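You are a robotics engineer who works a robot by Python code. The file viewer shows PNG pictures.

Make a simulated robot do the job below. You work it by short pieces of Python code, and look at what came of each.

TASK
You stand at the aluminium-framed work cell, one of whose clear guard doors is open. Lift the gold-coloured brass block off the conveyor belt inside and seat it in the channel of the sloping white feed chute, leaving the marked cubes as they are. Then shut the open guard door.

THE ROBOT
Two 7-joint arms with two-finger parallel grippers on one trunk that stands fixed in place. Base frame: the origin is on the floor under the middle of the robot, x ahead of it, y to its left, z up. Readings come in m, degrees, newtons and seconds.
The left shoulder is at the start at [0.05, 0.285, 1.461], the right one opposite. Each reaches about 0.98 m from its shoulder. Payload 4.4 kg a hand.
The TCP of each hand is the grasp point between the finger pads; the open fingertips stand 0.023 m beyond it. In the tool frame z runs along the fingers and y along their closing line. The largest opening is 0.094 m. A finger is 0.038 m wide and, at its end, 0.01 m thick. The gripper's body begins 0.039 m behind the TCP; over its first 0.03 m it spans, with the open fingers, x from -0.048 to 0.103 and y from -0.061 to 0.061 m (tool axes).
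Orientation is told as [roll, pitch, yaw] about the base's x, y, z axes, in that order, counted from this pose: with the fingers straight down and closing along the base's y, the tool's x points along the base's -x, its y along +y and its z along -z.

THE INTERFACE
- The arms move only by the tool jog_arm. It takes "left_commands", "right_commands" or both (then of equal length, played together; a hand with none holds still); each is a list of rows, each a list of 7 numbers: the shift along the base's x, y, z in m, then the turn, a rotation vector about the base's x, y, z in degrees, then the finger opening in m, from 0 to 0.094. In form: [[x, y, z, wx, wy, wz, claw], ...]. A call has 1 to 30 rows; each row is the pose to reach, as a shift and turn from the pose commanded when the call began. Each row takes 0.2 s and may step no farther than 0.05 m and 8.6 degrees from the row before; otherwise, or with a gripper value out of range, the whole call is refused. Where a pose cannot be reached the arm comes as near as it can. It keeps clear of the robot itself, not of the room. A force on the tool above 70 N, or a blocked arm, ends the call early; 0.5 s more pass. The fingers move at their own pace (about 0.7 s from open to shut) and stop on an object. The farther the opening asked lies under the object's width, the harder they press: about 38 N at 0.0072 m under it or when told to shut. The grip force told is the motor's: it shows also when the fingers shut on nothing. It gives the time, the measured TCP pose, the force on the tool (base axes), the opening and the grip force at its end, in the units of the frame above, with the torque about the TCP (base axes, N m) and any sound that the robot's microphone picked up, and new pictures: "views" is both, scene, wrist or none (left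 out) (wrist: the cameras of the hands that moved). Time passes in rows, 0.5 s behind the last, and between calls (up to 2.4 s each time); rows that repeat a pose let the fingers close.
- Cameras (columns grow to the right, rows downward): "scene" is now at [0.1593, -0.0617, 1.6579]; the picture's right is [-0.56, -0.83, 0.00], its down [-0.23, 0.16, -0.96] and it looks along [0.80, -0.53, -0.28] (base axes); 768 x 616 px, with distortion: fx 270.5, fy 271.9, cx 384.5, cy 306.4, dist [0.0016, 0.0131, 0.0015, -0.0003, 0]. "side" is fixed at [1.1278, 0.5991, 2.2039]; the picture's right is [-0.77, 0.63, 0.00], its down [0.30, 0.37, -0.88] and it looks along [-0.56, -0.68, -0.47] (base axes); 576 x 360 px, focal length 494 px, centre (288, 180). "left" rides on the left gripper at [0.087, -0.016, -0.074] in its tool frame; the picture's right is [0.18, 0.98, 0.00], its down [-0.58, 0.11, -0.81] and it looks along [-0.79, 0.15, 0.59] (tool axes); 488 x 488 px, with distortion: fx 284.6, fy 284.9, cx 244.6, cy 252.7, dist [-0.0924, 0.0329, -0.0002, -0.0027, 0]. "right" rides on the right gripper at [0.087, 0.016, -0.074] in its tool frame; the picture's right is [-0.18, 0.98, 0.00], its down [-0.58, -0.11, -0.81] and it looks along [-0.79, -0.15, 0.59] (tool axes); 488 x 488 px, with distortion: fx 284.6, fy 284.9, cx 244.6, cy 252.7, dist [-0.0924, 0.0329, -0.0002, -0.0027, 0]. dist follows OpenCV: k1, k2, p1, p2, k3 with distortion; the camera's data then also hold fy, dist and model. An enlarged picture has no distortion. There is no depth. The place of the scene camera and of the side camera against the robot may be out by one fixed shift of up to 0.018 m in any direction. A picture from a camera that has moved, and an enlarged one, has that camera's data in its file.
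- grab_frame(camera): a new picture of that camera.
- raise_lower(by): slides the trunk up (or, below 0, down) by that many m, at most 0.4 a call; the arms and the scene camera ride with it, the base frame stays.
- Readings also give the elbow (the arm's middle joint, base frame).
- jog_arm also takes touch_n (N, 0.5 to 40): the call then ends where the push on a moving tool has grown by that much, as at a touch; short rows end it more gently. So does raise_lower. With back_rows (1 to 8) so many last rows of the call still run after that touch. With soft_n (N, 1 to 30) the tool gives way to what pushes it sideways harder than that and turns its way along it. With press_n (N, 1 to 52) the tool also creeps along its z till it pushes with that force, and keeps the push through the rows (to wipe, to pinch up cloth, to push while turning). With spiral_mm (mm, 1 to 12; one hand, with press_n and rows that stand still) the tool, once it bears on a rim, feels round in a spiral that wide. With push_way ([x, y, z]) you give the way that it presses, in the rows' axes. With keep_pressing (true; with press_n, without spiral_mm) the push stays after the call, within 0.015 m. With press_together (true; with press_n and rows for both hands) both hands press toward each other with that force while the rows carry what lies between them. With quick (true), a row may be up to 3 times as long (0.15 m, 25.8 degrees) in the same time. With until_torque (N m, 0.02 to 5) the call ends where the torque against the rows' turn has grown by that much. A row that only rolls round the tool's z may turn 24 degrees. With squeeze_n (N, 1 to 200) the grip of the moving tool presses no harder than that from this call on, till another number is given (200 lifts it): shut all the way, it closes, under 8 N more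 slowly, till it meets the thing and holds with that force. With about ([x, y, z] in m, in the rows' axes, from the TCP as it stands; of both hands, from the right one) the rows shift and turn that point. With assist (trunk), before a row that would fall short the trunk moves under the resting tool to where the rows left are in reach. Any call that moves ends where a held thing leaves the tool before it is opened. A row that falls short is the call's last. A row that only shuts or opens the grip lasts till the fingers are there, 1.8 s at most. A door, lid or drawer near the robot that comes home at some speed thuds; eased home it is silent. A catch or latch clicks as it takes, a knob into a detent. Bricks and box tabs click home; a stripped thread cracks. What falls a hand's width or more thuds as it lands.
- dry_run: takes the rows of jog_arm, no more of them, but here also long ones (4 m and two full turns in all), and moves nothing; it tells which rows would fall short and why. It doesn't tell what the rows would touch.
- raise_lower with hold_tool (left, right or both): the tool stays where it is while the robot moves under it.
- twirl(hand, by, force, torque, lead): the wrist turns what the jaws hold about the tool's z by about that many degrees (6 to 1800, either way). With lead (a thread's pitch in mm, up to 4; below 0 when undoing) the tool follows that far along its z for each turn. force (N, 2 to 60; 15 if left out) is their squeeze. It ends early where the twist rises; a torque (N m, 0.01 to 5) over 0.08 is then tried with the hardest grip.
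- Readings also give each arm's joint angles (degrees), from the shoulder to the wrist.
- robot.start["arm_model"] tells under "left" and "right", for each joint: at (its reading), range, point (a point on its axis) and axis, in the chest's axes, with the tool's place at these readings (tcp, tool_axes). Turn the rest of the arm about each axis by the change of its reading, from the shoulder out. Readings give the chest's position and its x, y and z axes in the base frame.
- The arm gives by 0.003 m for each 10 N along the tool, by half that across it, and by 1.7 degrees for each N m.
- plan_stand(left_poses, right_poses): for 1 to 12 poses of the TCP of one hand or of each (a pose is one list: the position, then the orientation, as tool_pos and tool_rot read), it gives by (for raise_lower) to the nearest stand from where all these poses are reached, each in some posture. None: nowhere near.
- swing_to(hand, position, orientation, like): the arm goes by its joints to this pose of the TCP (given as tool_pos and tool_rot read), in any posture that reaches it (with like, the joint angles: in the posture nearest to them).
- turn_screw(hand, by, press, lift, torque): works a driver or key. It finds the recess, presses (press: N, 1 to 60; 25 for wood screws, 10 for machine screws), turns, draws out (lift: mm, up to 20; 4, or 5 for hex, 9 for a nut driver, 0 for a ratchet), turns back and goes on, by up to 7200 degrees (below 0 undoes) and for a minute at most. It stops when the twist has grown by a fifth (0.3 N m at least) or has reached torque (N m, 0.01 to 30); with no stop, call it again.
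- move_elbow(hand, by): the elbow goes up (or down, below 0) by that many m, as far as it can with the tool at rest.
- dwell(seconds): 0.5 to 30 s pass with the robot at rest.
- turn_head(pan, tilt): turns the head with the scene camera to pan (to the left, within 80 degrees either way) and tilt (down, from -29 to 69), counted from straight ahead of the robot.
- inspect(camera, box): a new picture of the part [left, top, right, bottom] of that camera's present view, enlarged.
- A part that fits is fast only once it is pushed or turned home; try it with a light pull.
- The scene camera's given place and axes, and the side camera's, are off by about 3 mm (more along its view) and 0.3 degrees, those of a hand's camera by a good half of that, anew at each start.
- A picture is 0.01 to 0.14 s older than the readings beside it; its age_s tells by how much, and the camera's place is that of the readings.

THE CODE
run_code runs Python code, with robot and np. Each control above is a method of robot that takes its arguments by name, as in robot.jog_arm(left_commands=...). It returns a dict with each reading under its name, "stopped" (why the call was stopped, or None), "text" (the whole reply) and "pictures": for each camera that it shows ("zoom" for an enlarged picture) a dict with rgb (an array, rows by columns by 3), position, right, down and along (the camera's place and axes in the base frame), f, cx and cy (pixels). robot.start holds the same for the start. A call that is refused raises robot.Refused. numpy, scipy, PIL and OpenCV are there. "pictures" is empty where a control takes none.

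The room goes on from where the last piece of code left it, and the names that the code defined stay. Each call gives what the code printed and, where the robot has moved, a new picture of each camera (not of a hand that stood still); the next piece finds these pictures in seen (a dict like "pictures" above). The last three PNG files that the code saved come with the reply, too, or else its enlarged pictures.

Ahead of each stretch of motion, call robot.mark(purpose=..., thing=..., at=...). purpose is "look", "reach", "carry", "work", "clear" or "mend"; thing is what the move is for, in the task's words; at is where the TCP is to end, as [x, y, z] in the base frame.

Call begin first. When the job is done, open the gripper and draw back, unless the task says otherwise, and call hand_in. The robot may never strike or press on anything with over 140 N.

Request:
begin()

```text
The code runs in /workdir/runs/start0.
clock: 0.0
left_tool_pos: [0.351, -0.0485, 1.676]
left_tool_rot: [0.0, 0.0, -0.1]
left_contact_force: [-0.2, -0.5, 0.0]
left_wrist_torque: [0.0, 0.0, -0.02]
left_finger_gap: 0.094
left_grasp_force: 0.1
left_joint angles: [139.8, 11.1, -88.2, 94.6, -40.1, 96.1, -92.8]
left_elbow: [0.3199, 0.346, 1.7786]
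right_tool_pos: [0.4302, -0.5869, 1.8862]
right_tool_rot: [0.0, -0.1, 0.1]
right_contact_force: [-0.2, 0.7, 0.4]
right_wrist_torque: [-0.02, 0.02, -0.01]
right_finger_gap: 0.0939
right_grasp_force: 0.0
right_joint angles: [164.1, 5.4, 130.9, 49.9, 9.4, 115.2, 135.2]
right_elbow: [0.1779, -0.3363, 1.8601]
trunk travel left (down, up): [-0.541, 0.023]
chest position: [-0.0005, 0.0004, 1.4608]
chest axes: [[1.0, -0.0004, 0.0], [0.0004, 1.0, 0.0], [0.0, 0.0, 1.0]]
head pan, tilt: [-33.8, 16.3]
at 0 s; pictures: scene, right, left, side
```

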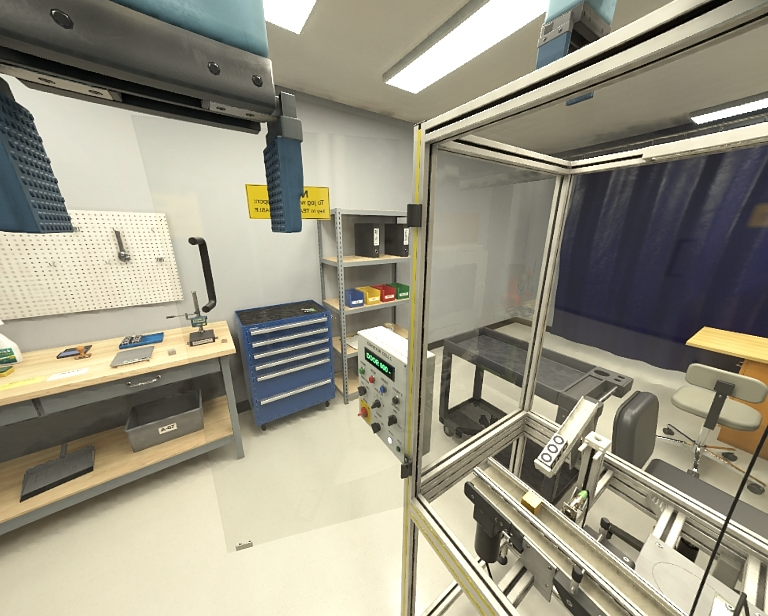

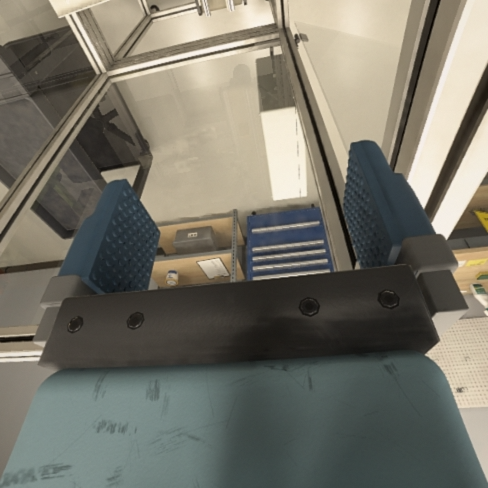

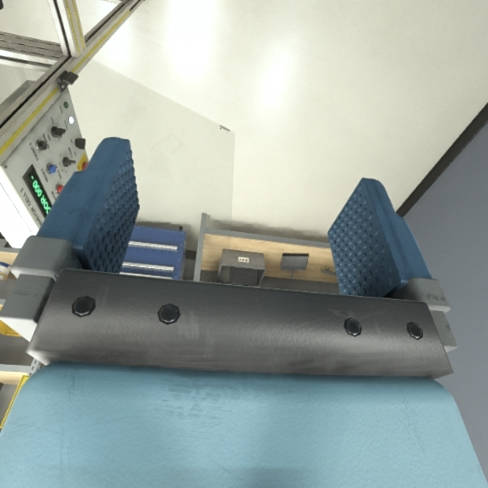

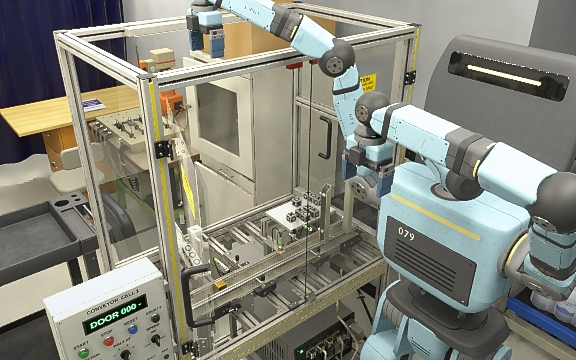

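```python
import json
S=robot.start
print(S.keys())
for k,v in S['pictures'].items():
    print(k,{a:(b if a!='rgb' else b.shape) for a,b in v.items()})
print(json.dumps(S['arm_model'],default=lambda o:np.asarray(o).tolist()))
z1=robot.inspect(camera='scene',box=[450,370,650,570])
z2=robot.inspect(camera='side',box=[150,200,310,340])
print(z1['text'])
```

```text
dict_keys(['stopped', 'text', 'clock', 'left_tool_pos', 'left_tool_rot', 'left_contact_force', 'left_wrist_torque', 'left_finger_gap', 'left_grasp_force', 'left_joint angles', 'left_elbow', 'right_tool_pos', 'right_tool_rot', 'right_contact_force', 'right_wrist_torque', 'right_finger_gap', 'right_grasp_force', 'right_joint angles', 'right_elbow', 'trunk travel left (down, up)', 'chest position', 'chest axes', 'head pan, tilt', 'pictures', 'arm_model'])
scene {'position': array([ 0.1593, -0.0617,  1.6579]), 'right': array([-0.5572, -0.8304,  0.    ]), 'down': array([-0.2333,  0.1566, -0.9597]), 'along': array([ 0.7969, -0.5347, -0.281 ]), 'f': 270.5, 'cx': 384.5, 'cy': 306.4, 'fy': 271.9, 'dist': array([ 0.0016,  0.0131,  0.0015, -0.0003,  0.    ]), 'model': 'radial', 'age_s': 0.032, 'rgb': (616, 768, 3)}
right {'position': array([ 0.3436, -0.5705,  1.9603]), 'right': array([1.837e-01, 9.830e-01, 1.000e-04]), 'down': array([ 0.5803, -0.1085,  0.8072]), 'along': array([ 0.7934, -0.1483, -0.5903]), 'f': 284.6, 'cx': 244.6, 'cy': 252.7, 'fy': 284.9, 'dist': array([-0.0924,  0.0329, -0.0002, -0.0027,  0.    ]), 'model': 'radial', 'age_s': 0.054, 'rgb': (488, 488, 3)}
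left {'position': array([ 0.2638, -0.0653,  1.7495]), 'right': array([-0.1835,  0.983 , -0.    ]), 'down': array([0.5822, 0.1086, 0.8057]), 'along': array([ 0.792 ,  0.1479, -0.5923]), 'f': 284.6, 'cx': 244.6, 'cy': 252.7, 'fy': 284.9, 'dist': array([-0.0924,  0.0329, -0.0002, -0.0027,  0.    ]), 'model': 'radial', 'age_s': 0.032, 'rgb': (488, 488, 3)}
side {'position': array([1.1278, 0.5991, 2.2039]), 'right': array([-0.7737,  0.6336,  0.    ]), 'down': array([ 0.3003,  0.3667, -0.8805]), 'along': array([-0.5579, -0.6812, -0.474 ]), 'f': 494.5, 'cx': 288.0, 'cy': 180.0, 'age_s': 0.033, 'rgb': (360, 576, 3)}
{"left": {"at": [139.78, 11.08, -88.21, 94.6, -40.14, 96.05, -92.81], "range": [[-66.0, 170.0], [-23.0, 147.0], [-147.0, 147.0], [2.0, 144.0], [-164.0, 164.0], [-115.0, 115.0], [-172.0, 172.0]], "point": [[0.05, 0.2094, 0.0], [0.05, 0.285, 0.0], [0.1299, 0.3092, 0.0944], [0.3182, 0.3461, 0.318], [0.3373, 0.2212, 0.3468], [0.3506, -0.0489, 0.3758], [0.3506, -0.049, 0.3208]], "axis": [[0.0, -1.0, 0.0], [-0.7635, 0.0, 0.6458], [-0.6337, -0.1921, -0.7493], [0.767, -0.0307, -0.6409], [-0.049, 0.9931, -0.1063], [0.9988, 0.0493, 0.0001], [-0.0001, 0.0008, 1.0]], "slides": [false, false, false, false, false, false, false], "tcp": [0.3506, -0.049, 0.2138], "tool_axes": [[-1.0, -0.0003, -0.0001], [-0.0003, 1.0, -0.0008], [0.0001, -0.0008, -1.0]]}, "right": {"at": [164.1, 5.44, 130.85, 49.93, 9.42, 115.16, 135.23], "range": [[-66.0, 170.0], [-23.0, 147.0], [-147.0, 147.0], [2.0, 144.0], [-164.0, 164.0], [-115.0, 115.0], [-172.0, 172.0]], "point": [[0.05, -0.2094, 0.0], [0.05, -0.285, 0.0], [0.0844, -0.2969, 0.1206], [0.1767, -0.3399, 0.3972], [0.2552, -0.4132, 0.4696], [0.4298, -0.5865, 0.5856], [0.4299, -0.5866, 0.5306]], "axis": [[0.0, -1.0, 0.0], [0.9618, 0.0, -0.2739], [0.2727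, -0.0948, 0.9574], [0.7445, 0.6512, -0.1475], [0.6419, -0.6373, 0.4264], [0.7044, 0.7098, 0.0005], [0.0013, -0.0006, -1.0]], "slides": [false, false, false, false, false, false, false], "tcp": [0.43, -0.5866, 0.4236], "tool_axes": [[-1.0, 0.0001, -0.0013], [0.0001, 1.0, -0.0006], [0.0013, -0.0006, -1.0]]}}
3.14 times; it has an f, cx and cy of its own
at 0 s; pictures: 002_zoom.png, 003_zoom.png
```

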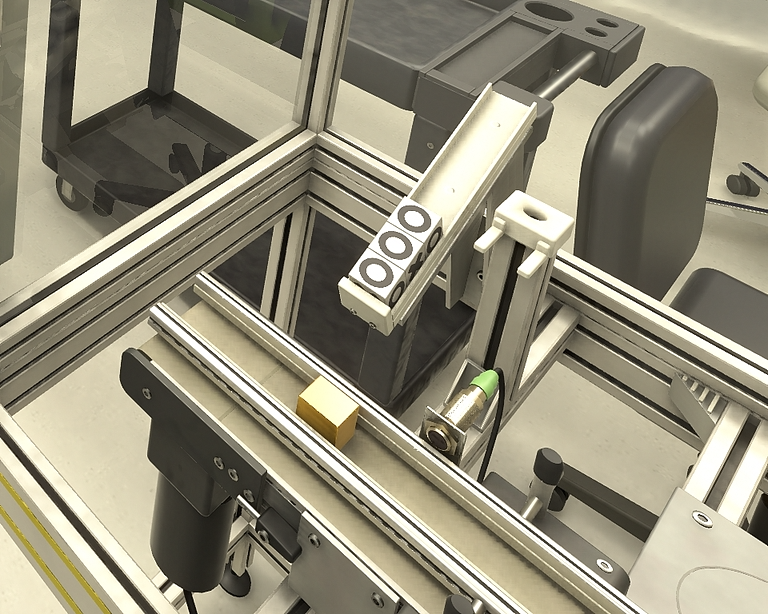

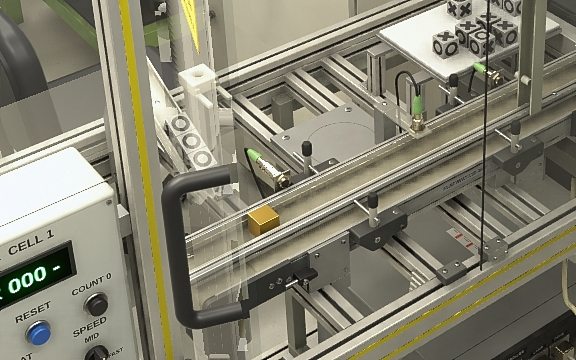

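```python
import cv2
from PIL import Image
from scipy.spatial.transform import Rotation as Rot
np.set_printoptions(precision=4,suppress=True)
def ray(p,u,v):
    if 'dist' in p and p.get('dist') is not None:
        K=np.array([[p['f'],0,p['cx']],[0,p.get('fy',p['f']),p['cy']],[0,0,1]])
        x,y=cv2.undistortPoints(np.array([[[u,v]]],float),K,np.array(p['dist']))[0,0]
    else:
        x=(u-p['cx'])/p['f']; y=(v-p['cy'])/p.get('fy',p['f'])
    d=np.array(p['along'])+x*np.array(p['right'])+y*np.array(p['down'])
    return np.array(p['position']),d/np.linalg.norm(d)
def proj(p,P):
    P=np.atleast_2d(P)-p['position']
    c=np.stack([P@p['right'],P@p['down'],P@p['along']],1)
    K=np.array([[p['f'],0,p['cx']],[0,p.get('fy',p['f']),p['cy']],[0,0,1]])
    d=np.array(p['dist']) if p.get('dist') is not None else np.zeros(5)
    return cv2.projectPoints(c,np.zeros(3),np.zeros(3),K,d)[0][:,0]
def tri(*obs):
    A=np.zeros((3,3));b=np.zeros(3);R=[]
    for p,u,v in obs:
        o,d=ray(p,u,v);M=np.eye(3)-np.outer(d,d);A+=M;b+=M@o;R.append((o,M))
    X=np.linalg.solve(A,b)
    return X,[round(float(np.linalg.norm(M@(X-o))),4) for o,M in R]
def onz(p,u,v,z):
    o,d=ray(p,u,v);return o+d*(z-o[2])/d[2]
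def onplane(p,u,v,P0,n):
    o,d=ray(p,u,v);return o+d*((np.array(P0)-o)@n)/(d@n)
def zoom(cam,box):
    return robot.inspect(camera=cam,box=box)['pictures']['zoom']
def save(p,name,s=1):
    im=Image.fromarray(p['rgb'] if isinstance(p,dict) else p)
    if s!=1: im=im.resize((int(im.width*s),int(im.height*s)),Image.LANCZOS)
    im.save(name)
P0=S['pictures']
A1=zoom('scene',[490,385,618,525]); 
B1=zoom('side',[170,225,266,300]);
print({k:v for k,v in A1.items() if k!='rgb'},A1['rgb'].shape)
print({k:v for k,v in B1.items() if k!='rgb'},B1['rgb'].shape)
save(A1,'a.png',2);save(B1,'b.png',2);save(P0['side'],'c.png',2.5)
```

```text
{'position': array([ 0.1593, -0.0617,  1.6579]), 'right': array([-0.5572, -0.8304,  0.    ]), 'down': array([-0.2333,  0.1566, -0.9597]), 'along': array([ 0.7969, -0.5347, -0.281 ]), 'f': 1207.2, 'cx': -364.9, 'cy': -343.9, 'age_s': 0.032} (614, 768, 3)
{'position': array([1.1278, 0.5991, 2.2039]), 'right': array([-0.7737,  0.6336,  0.    ]), 'down': array([ 0.3003,  0.3667, -0.8805]), 'along': array([-0.5579, -0.6812, -0.474 ]), 'f': 2373.8, 'cx': 624.0, 'cy': -216.0, 'age_s': 0.033} (360, 576, 3)
at 0 s; pictures: a.png, b.png, c.png
```

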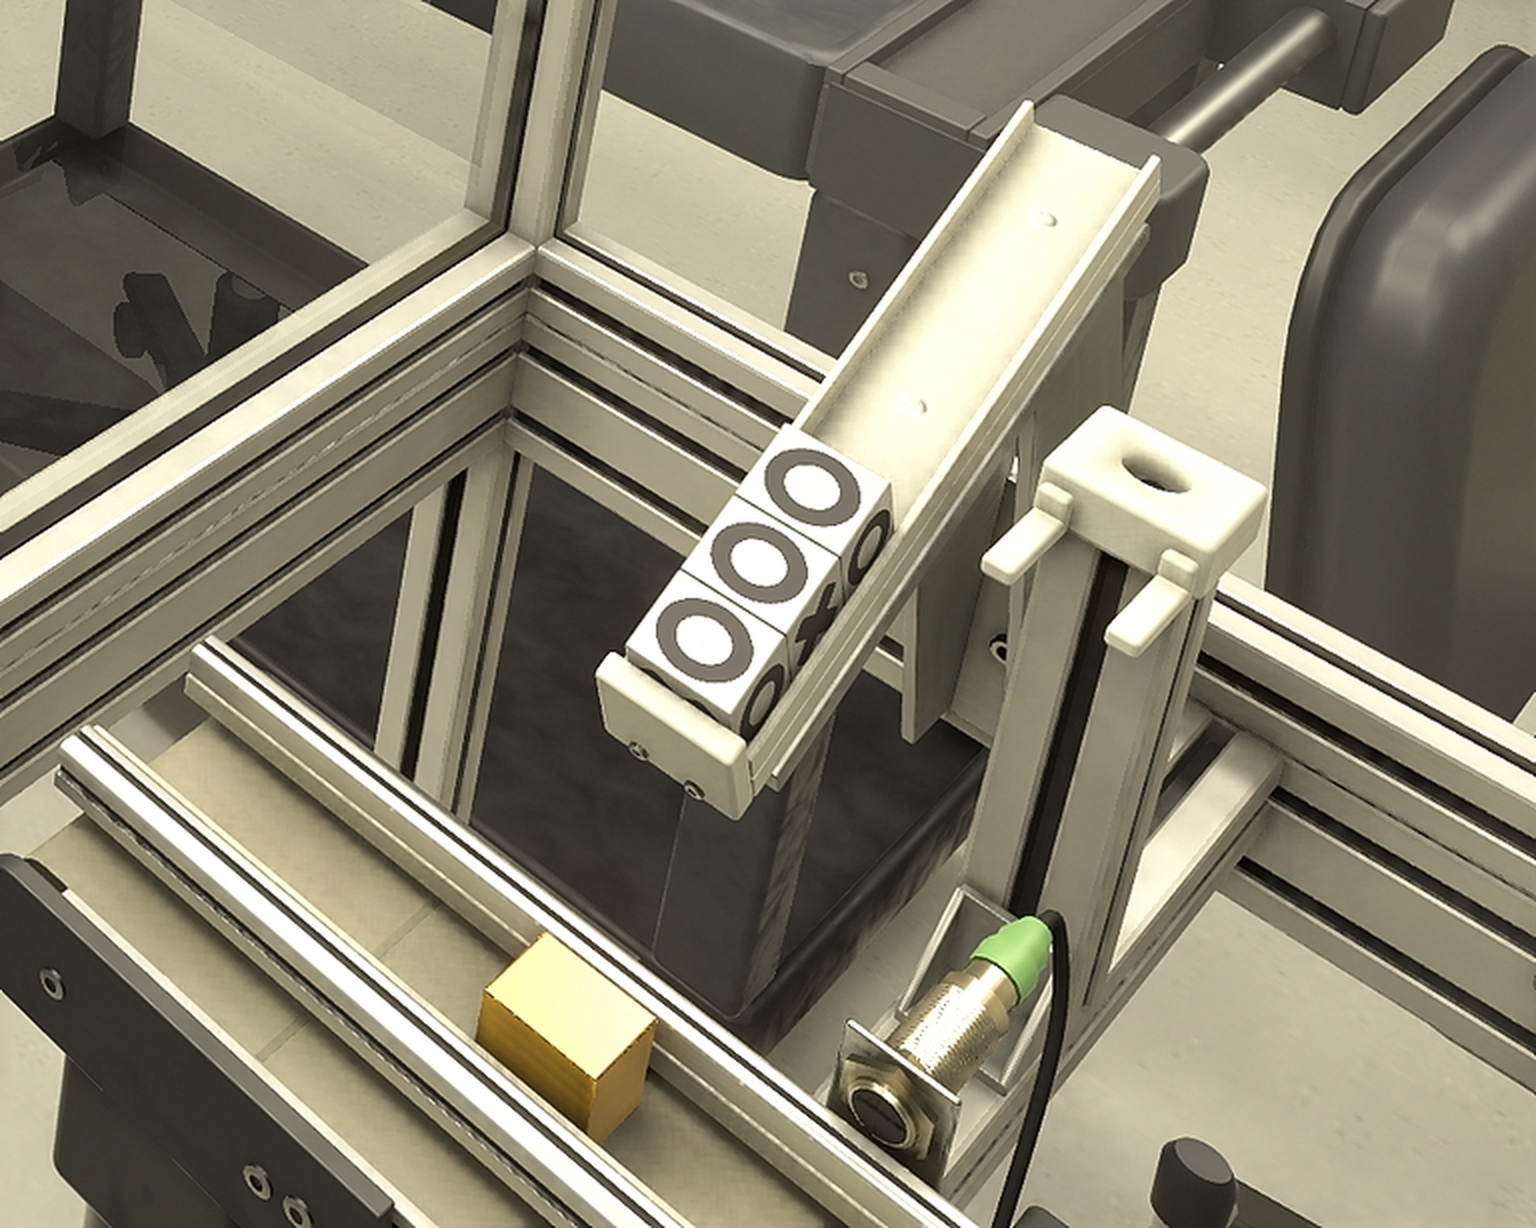

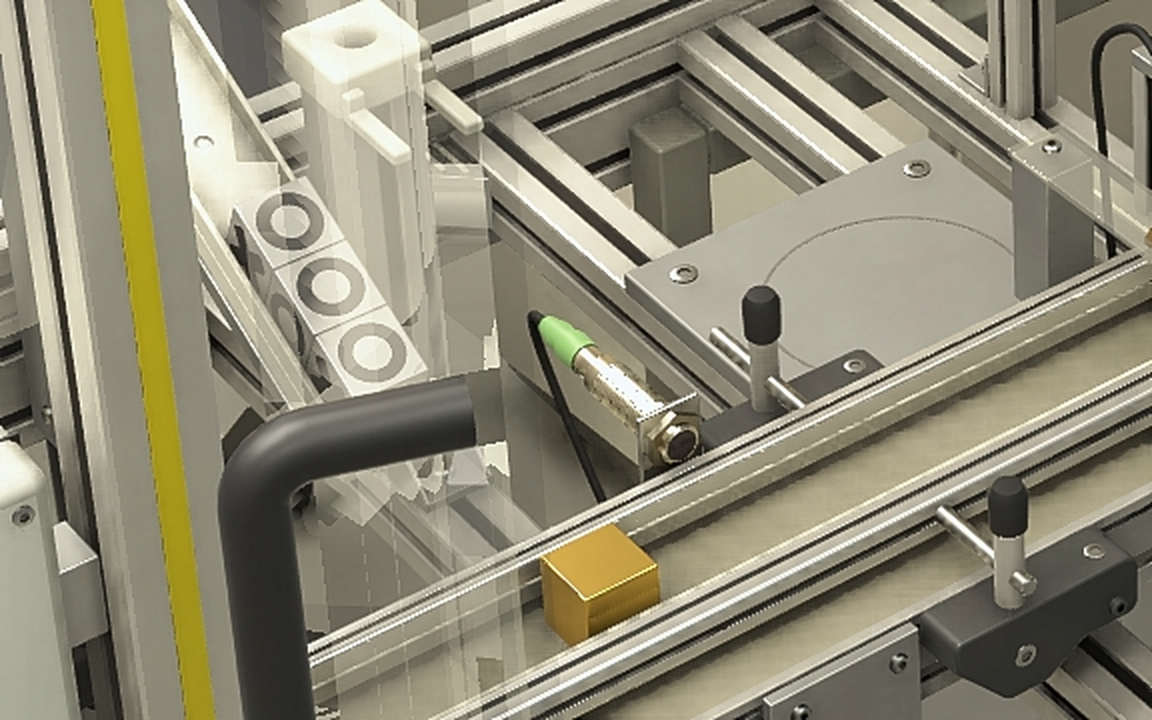

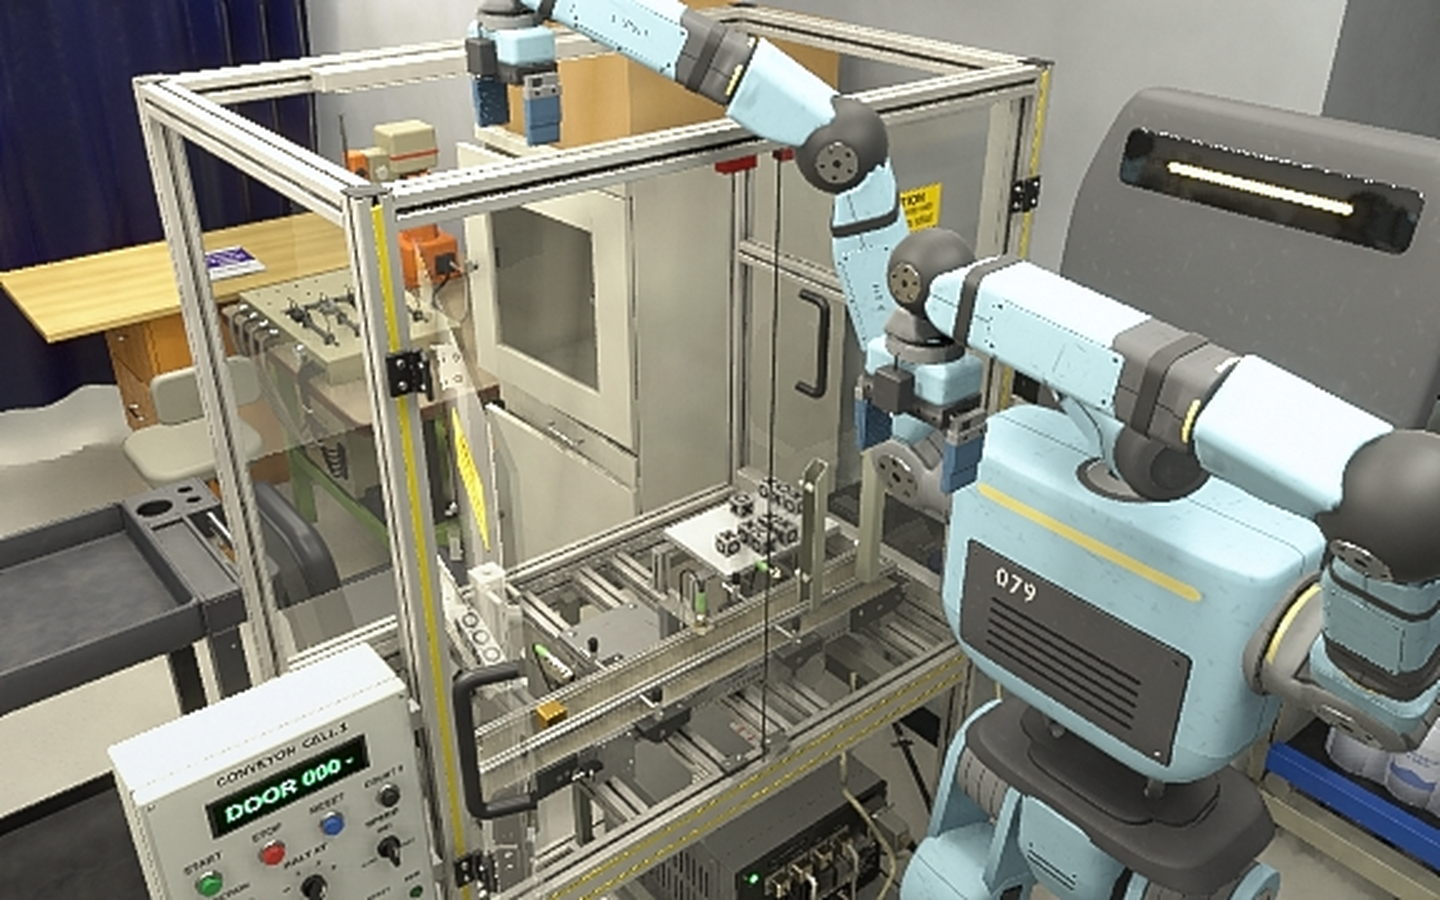

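```python
def T2(a,b,pa=A1,pb=B1,sa=2,sb=2):
    return tri((pa,(a[0]+.5)/sa-.5,(a[1]+.5)/sa-.5),(pb,(b[0]+.5)/sb-.5,(b[1]+.5)/sb-.5))
for n,a,b in [('blk +x-y',(547,932),(541,559)),('blk +x+y',(484,992),(585,598)),('blk -x+y',(597,1078),(658,566)),('blk -x-y',(657,1018),(611,524)),
  ('O top',(812,487),(289,220)),('O mid',(758,562),(330,286)),('O low',(704,640),(372,353)),('screw',(915,406),(204,143)),('post hole',(1156,472),(355,37)),('sensor',(878,1115),(683,441)),
  ('cube top +x',(789,424),(232,210)),('cube top -x',(891,481),(303,177))]:
    print(n,*T2(a,b))
sc=P0['scene'];sd=P0['side']
for n,a,b in [('hinge up',(414,214),(408,372)),('hinge low',(406,467),(474,872)),('top corner',(420,124),(368,190)),('handle top',(193,241),(520,668)),('handle bot',(206,309),(533,803)),('back corner',(569,162),(150,80))]:
    print(n,*T2(a,b,sc,sd,1,2.5))
save(sc,'a.png',2)
A2=zoom('scene',[100,100,450,380]);save(A2,'b.png',2)
A3=zoom('scene',[170,336,520,616]);save(A3,'c.png',2)
```

```text
blk +x-y [ 0.4165 -0.7084  0.9718] [0.0015, 0.0015]
blk +x+y [ 0.4165 -0.6745  0.9729] [0.003, 0.003]
blk -x+y [ 0.3833 -0.6753  0.9722] [0.0015, 0.0015]
blk -x-y [ 0.3834 -0.7092  0.9713] [0.0017, 0.0017]
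O top [ 0.4279 -0.8737  1.0466] [0.0023, 0.0023]
O mid [ 0.4282 -0.8426  1.0316] [0.0022, 0.0022]
O low [ 0.4281 -0.8119  1.0163] [0.002, 0.002]
screw [ 0.4272 -0.9478  1.0444] [0.0021, 0.0021]
post hole [ 0.3569 -0.9398  1.0722] [0.0019, 0.0019]
sensor [ 0.3332 -0.7328  0.9718] [0.0025, 0.0025]
cube top +x [ 0.4446 -0.891   1.0508] [0.0012, 0.0012]
cube top -x [ 0.4118 -0.8904  1.0522] [0.0017, 0.0017]
hinge up [ 0.6547 -0.4739  1.6855] [0.0001, 0.0001]
hinge low [ 0.6531 -0.4721  0.9834] [0.004, 0.004]
top corner [ 0.6636 -0.4914  1.8675] [0.0018, 0.0018]
handle top [ 0.7828 -0.0552  1.6325] [0.0002, 0.0002]
handle bot [ 0.7839 -0.0542  1.5015] [0.0009, 0.0009]
back corner [ 0.6588 -1.1481  1.8659] [0.0005, 0.0005]
at 0 s; pictures: a.png, b.png, c.png
```

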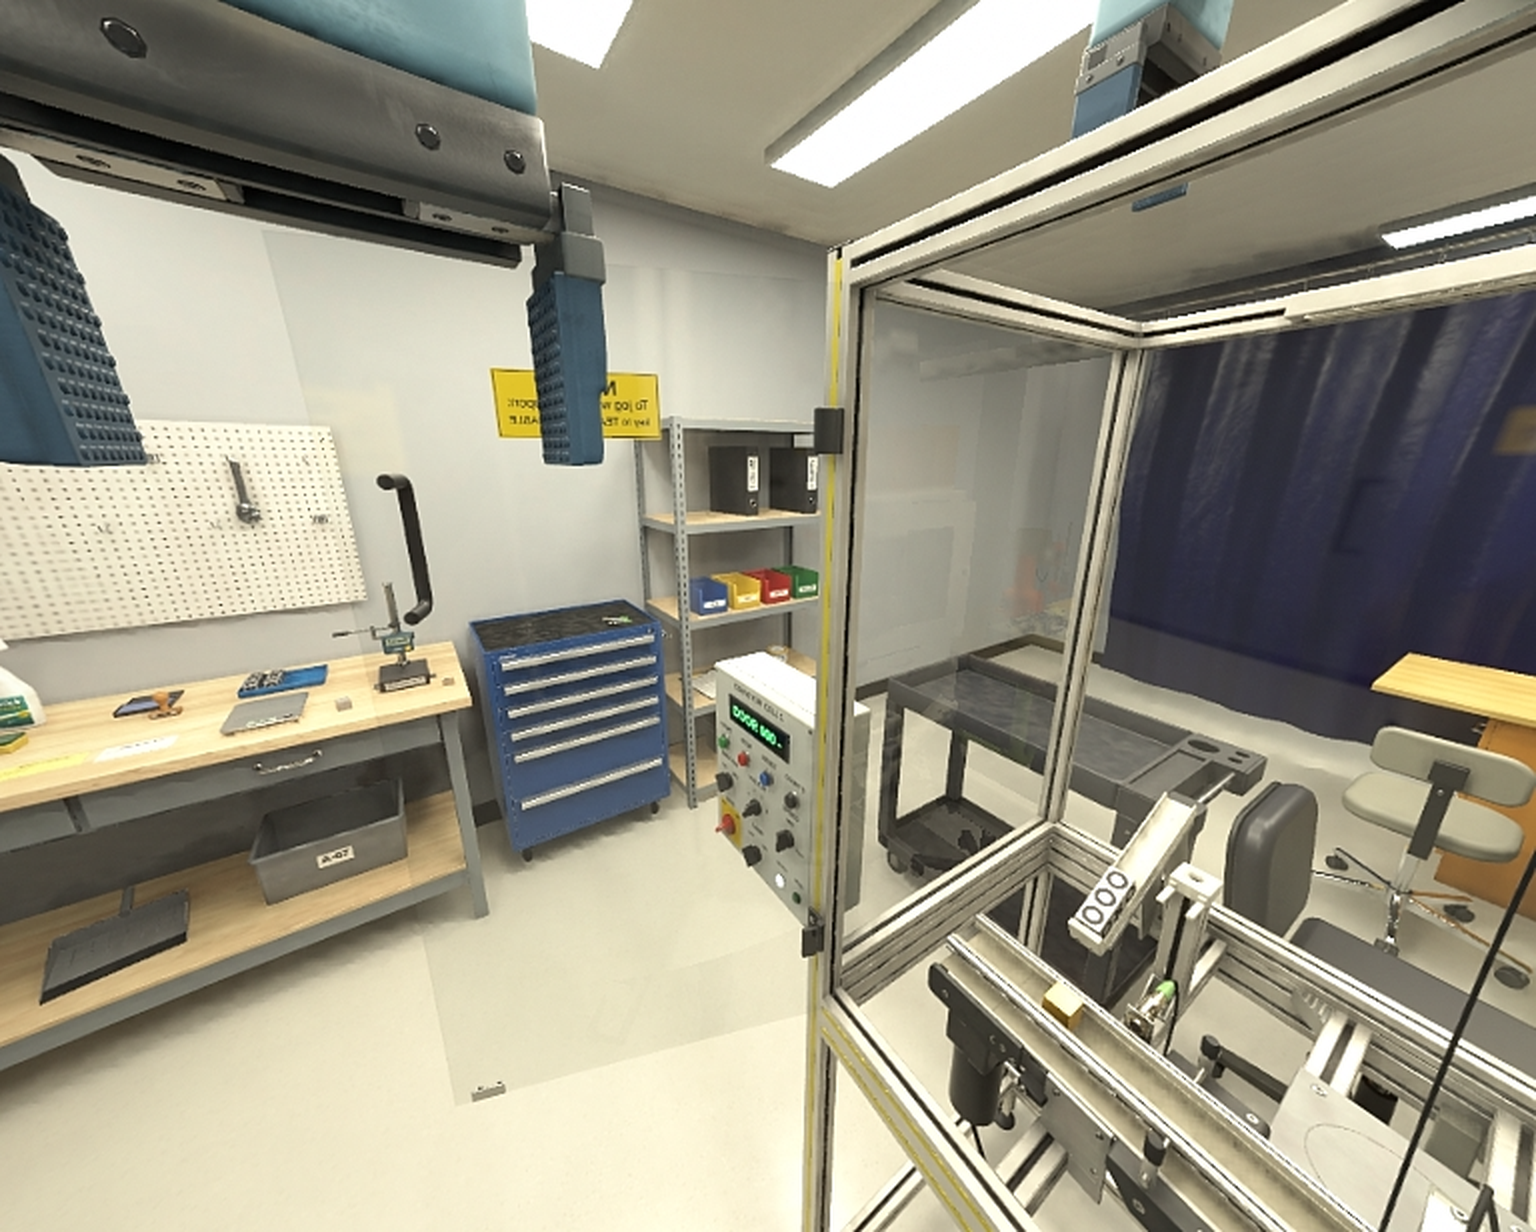

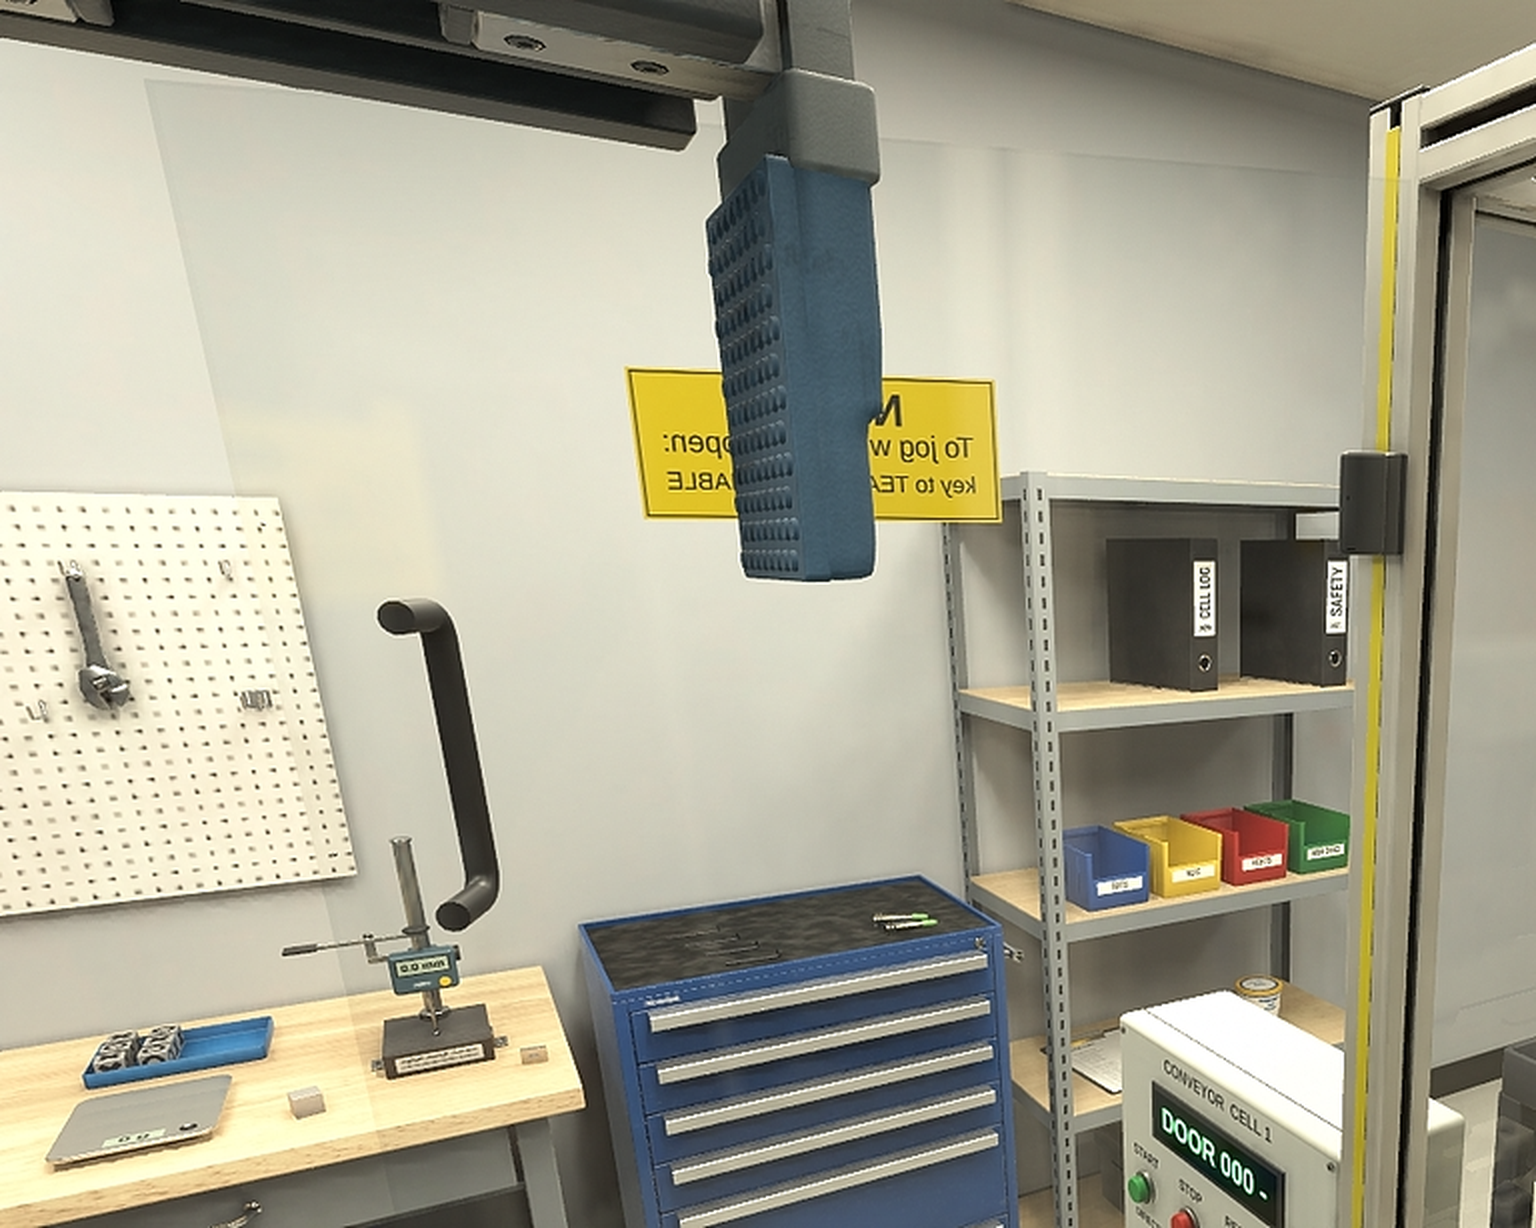

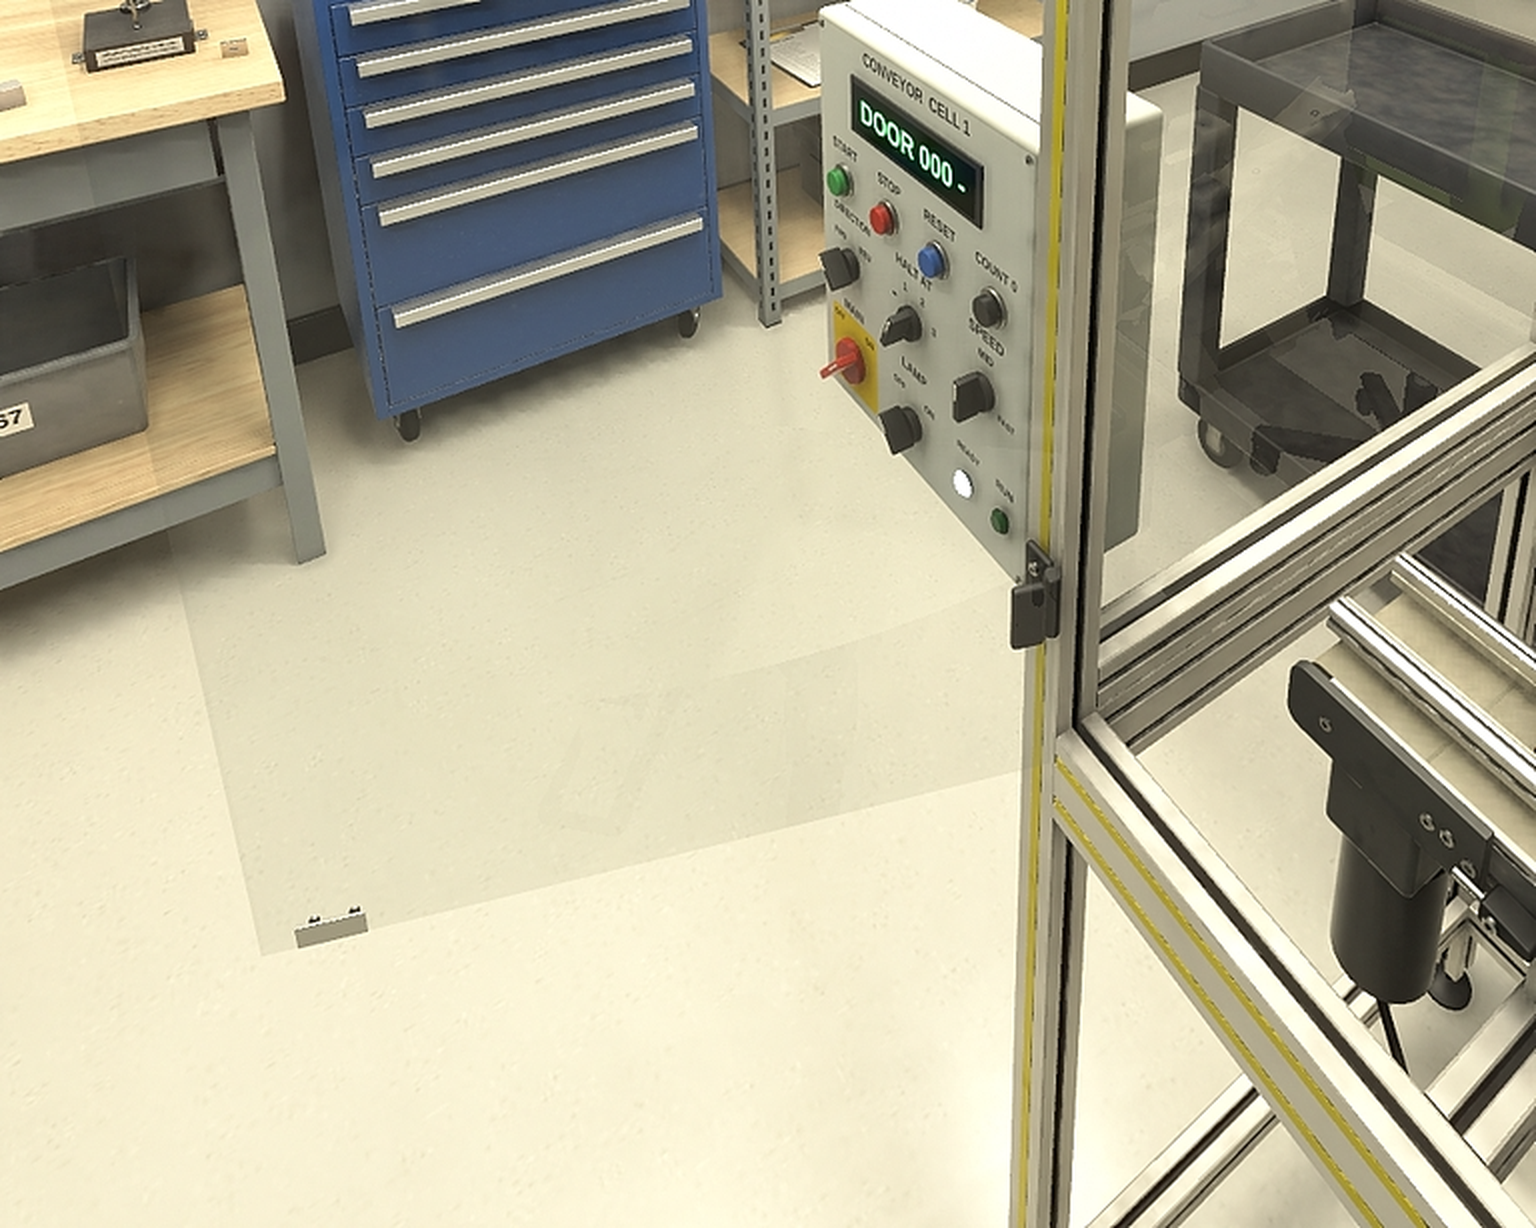

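```python
A4=zoom('scene',[600,400,768,616]);save(A4,'a.png',2)
B2=zoom('side',[230,20,390,120]);save(B2,'b.png',2)
B3=zoom('side',[240,240,400,340]);save(B3,'c.png',2)
```

```text
at 0 s; pictures: a.png, b.png, c.png
```

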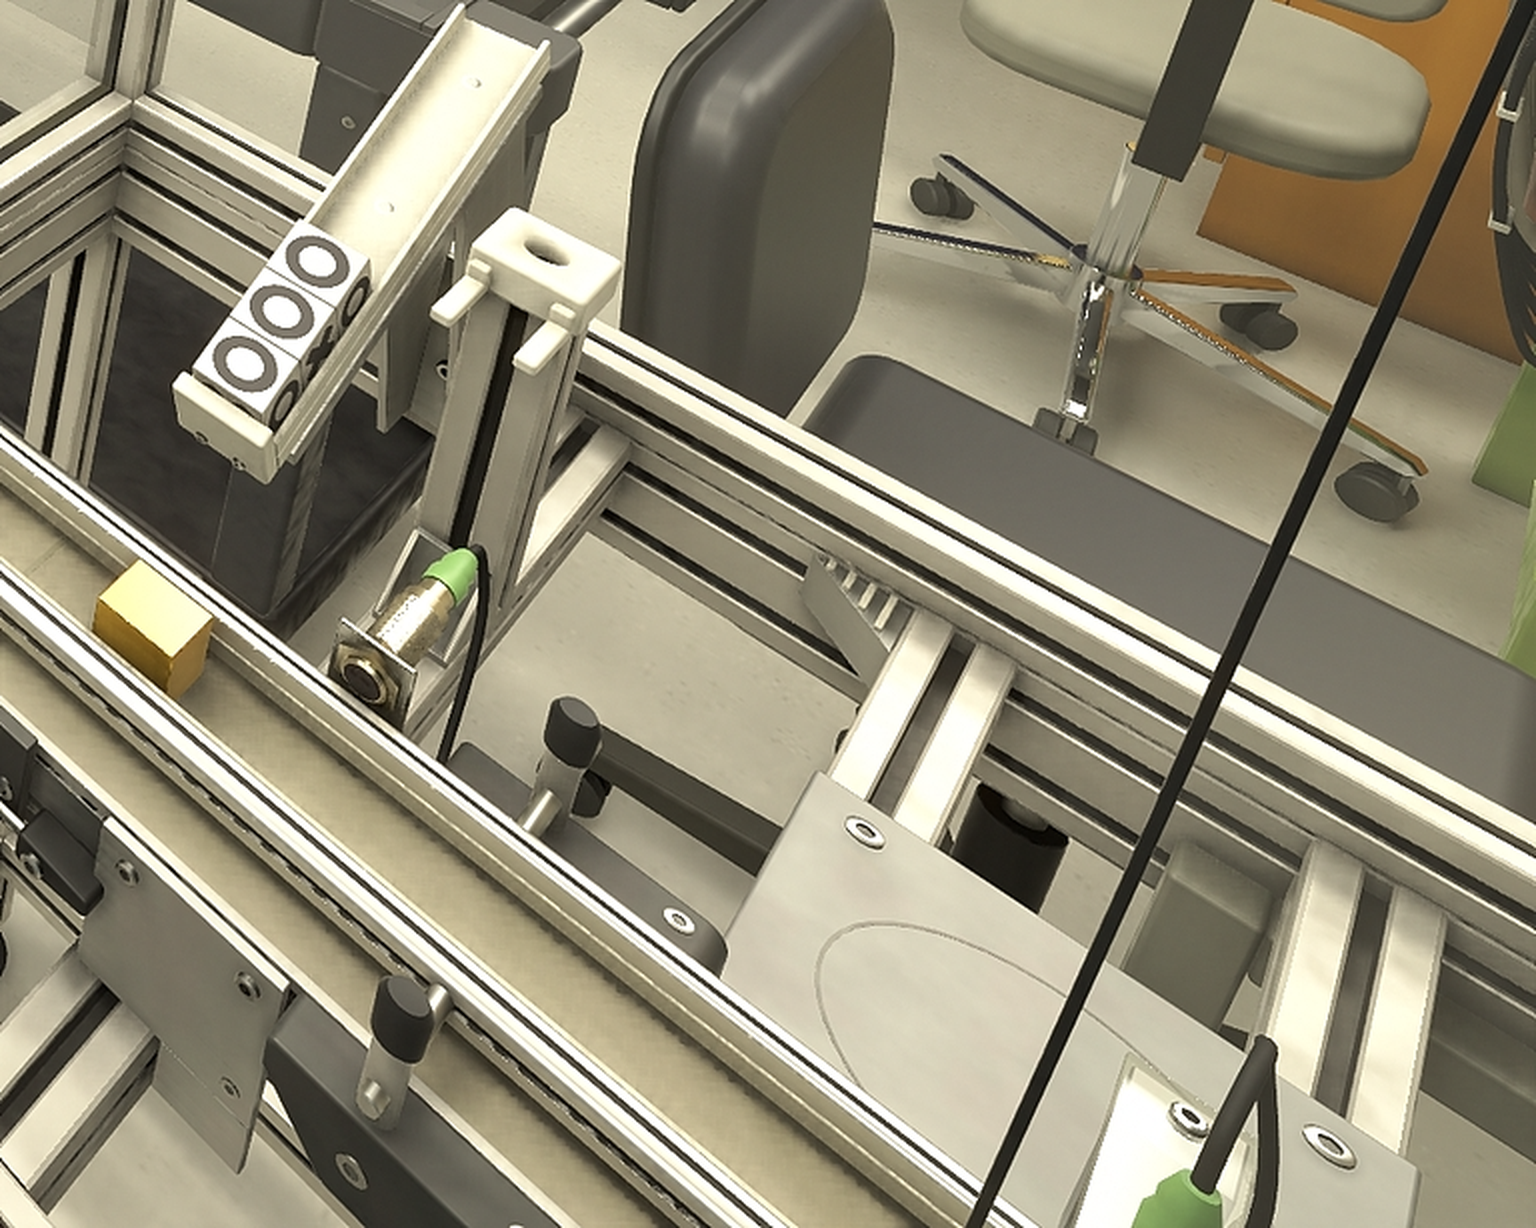

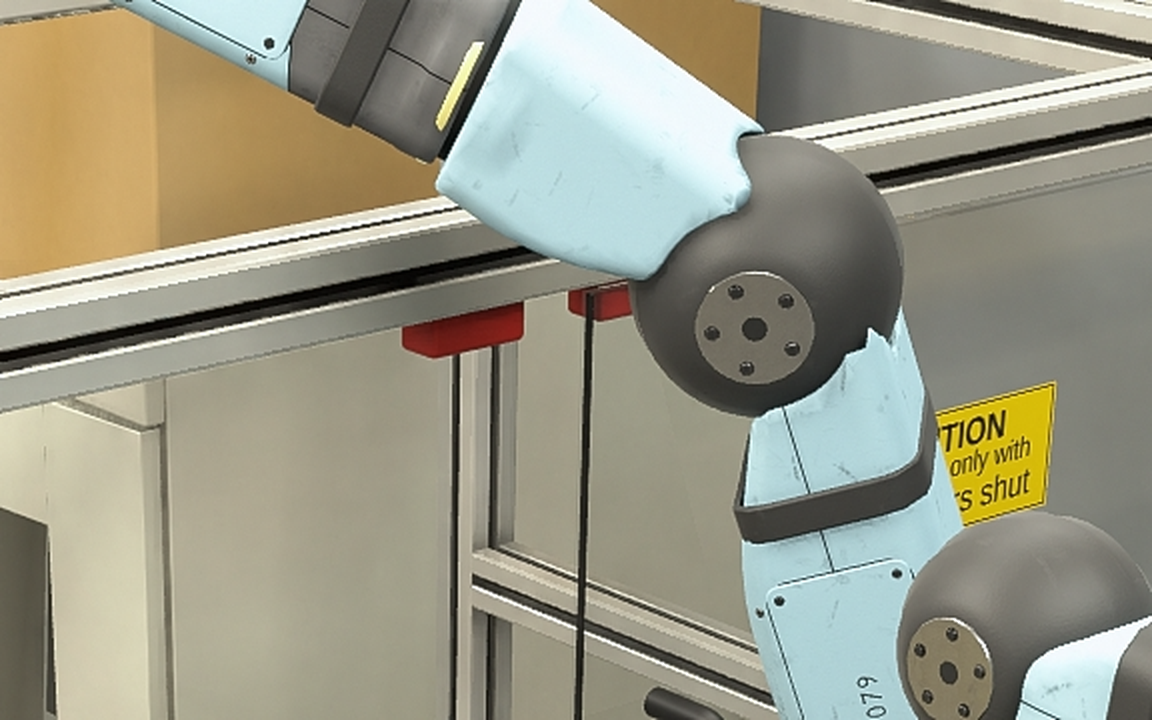

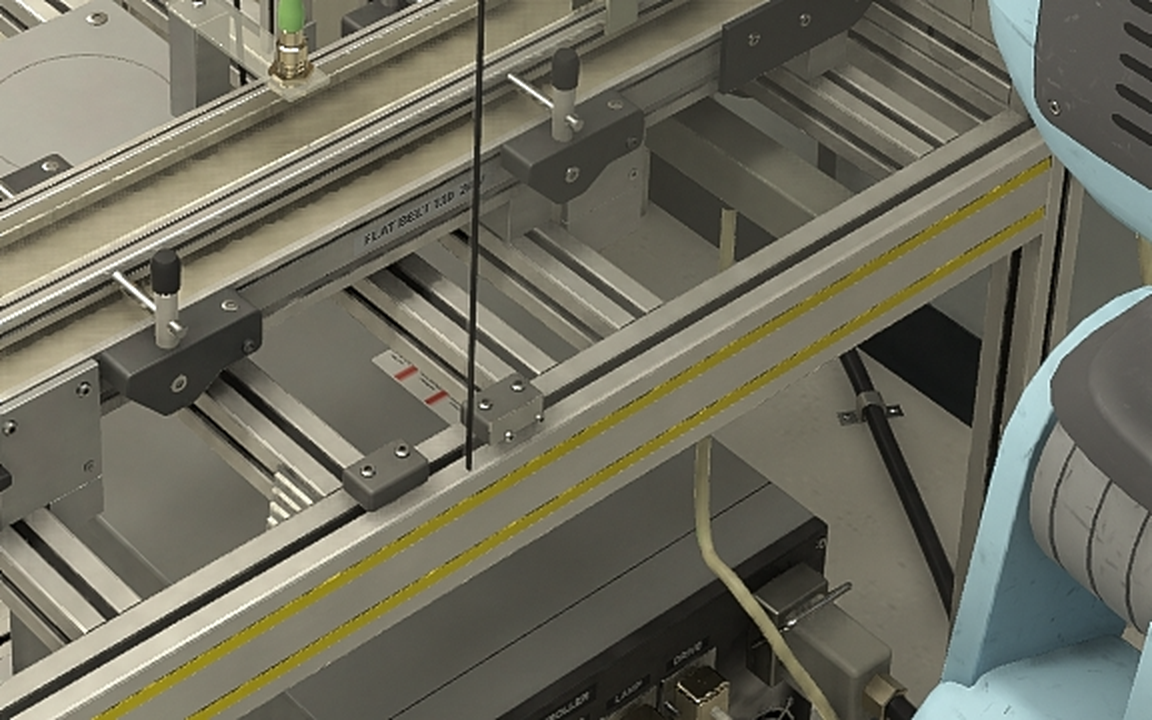

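```python
A5=zoom('scene',[505,478,560,525]);save(A5,'a.png',1.5)
A6=zoom('scene',[525,390,620,480]);save(A6,'b.png',2)
B4=zoom('side',[196,268,250,302]);save(B4,'c.png',2)
```

```text
at 0 s; pictures: a.png, b.png, c.png
```

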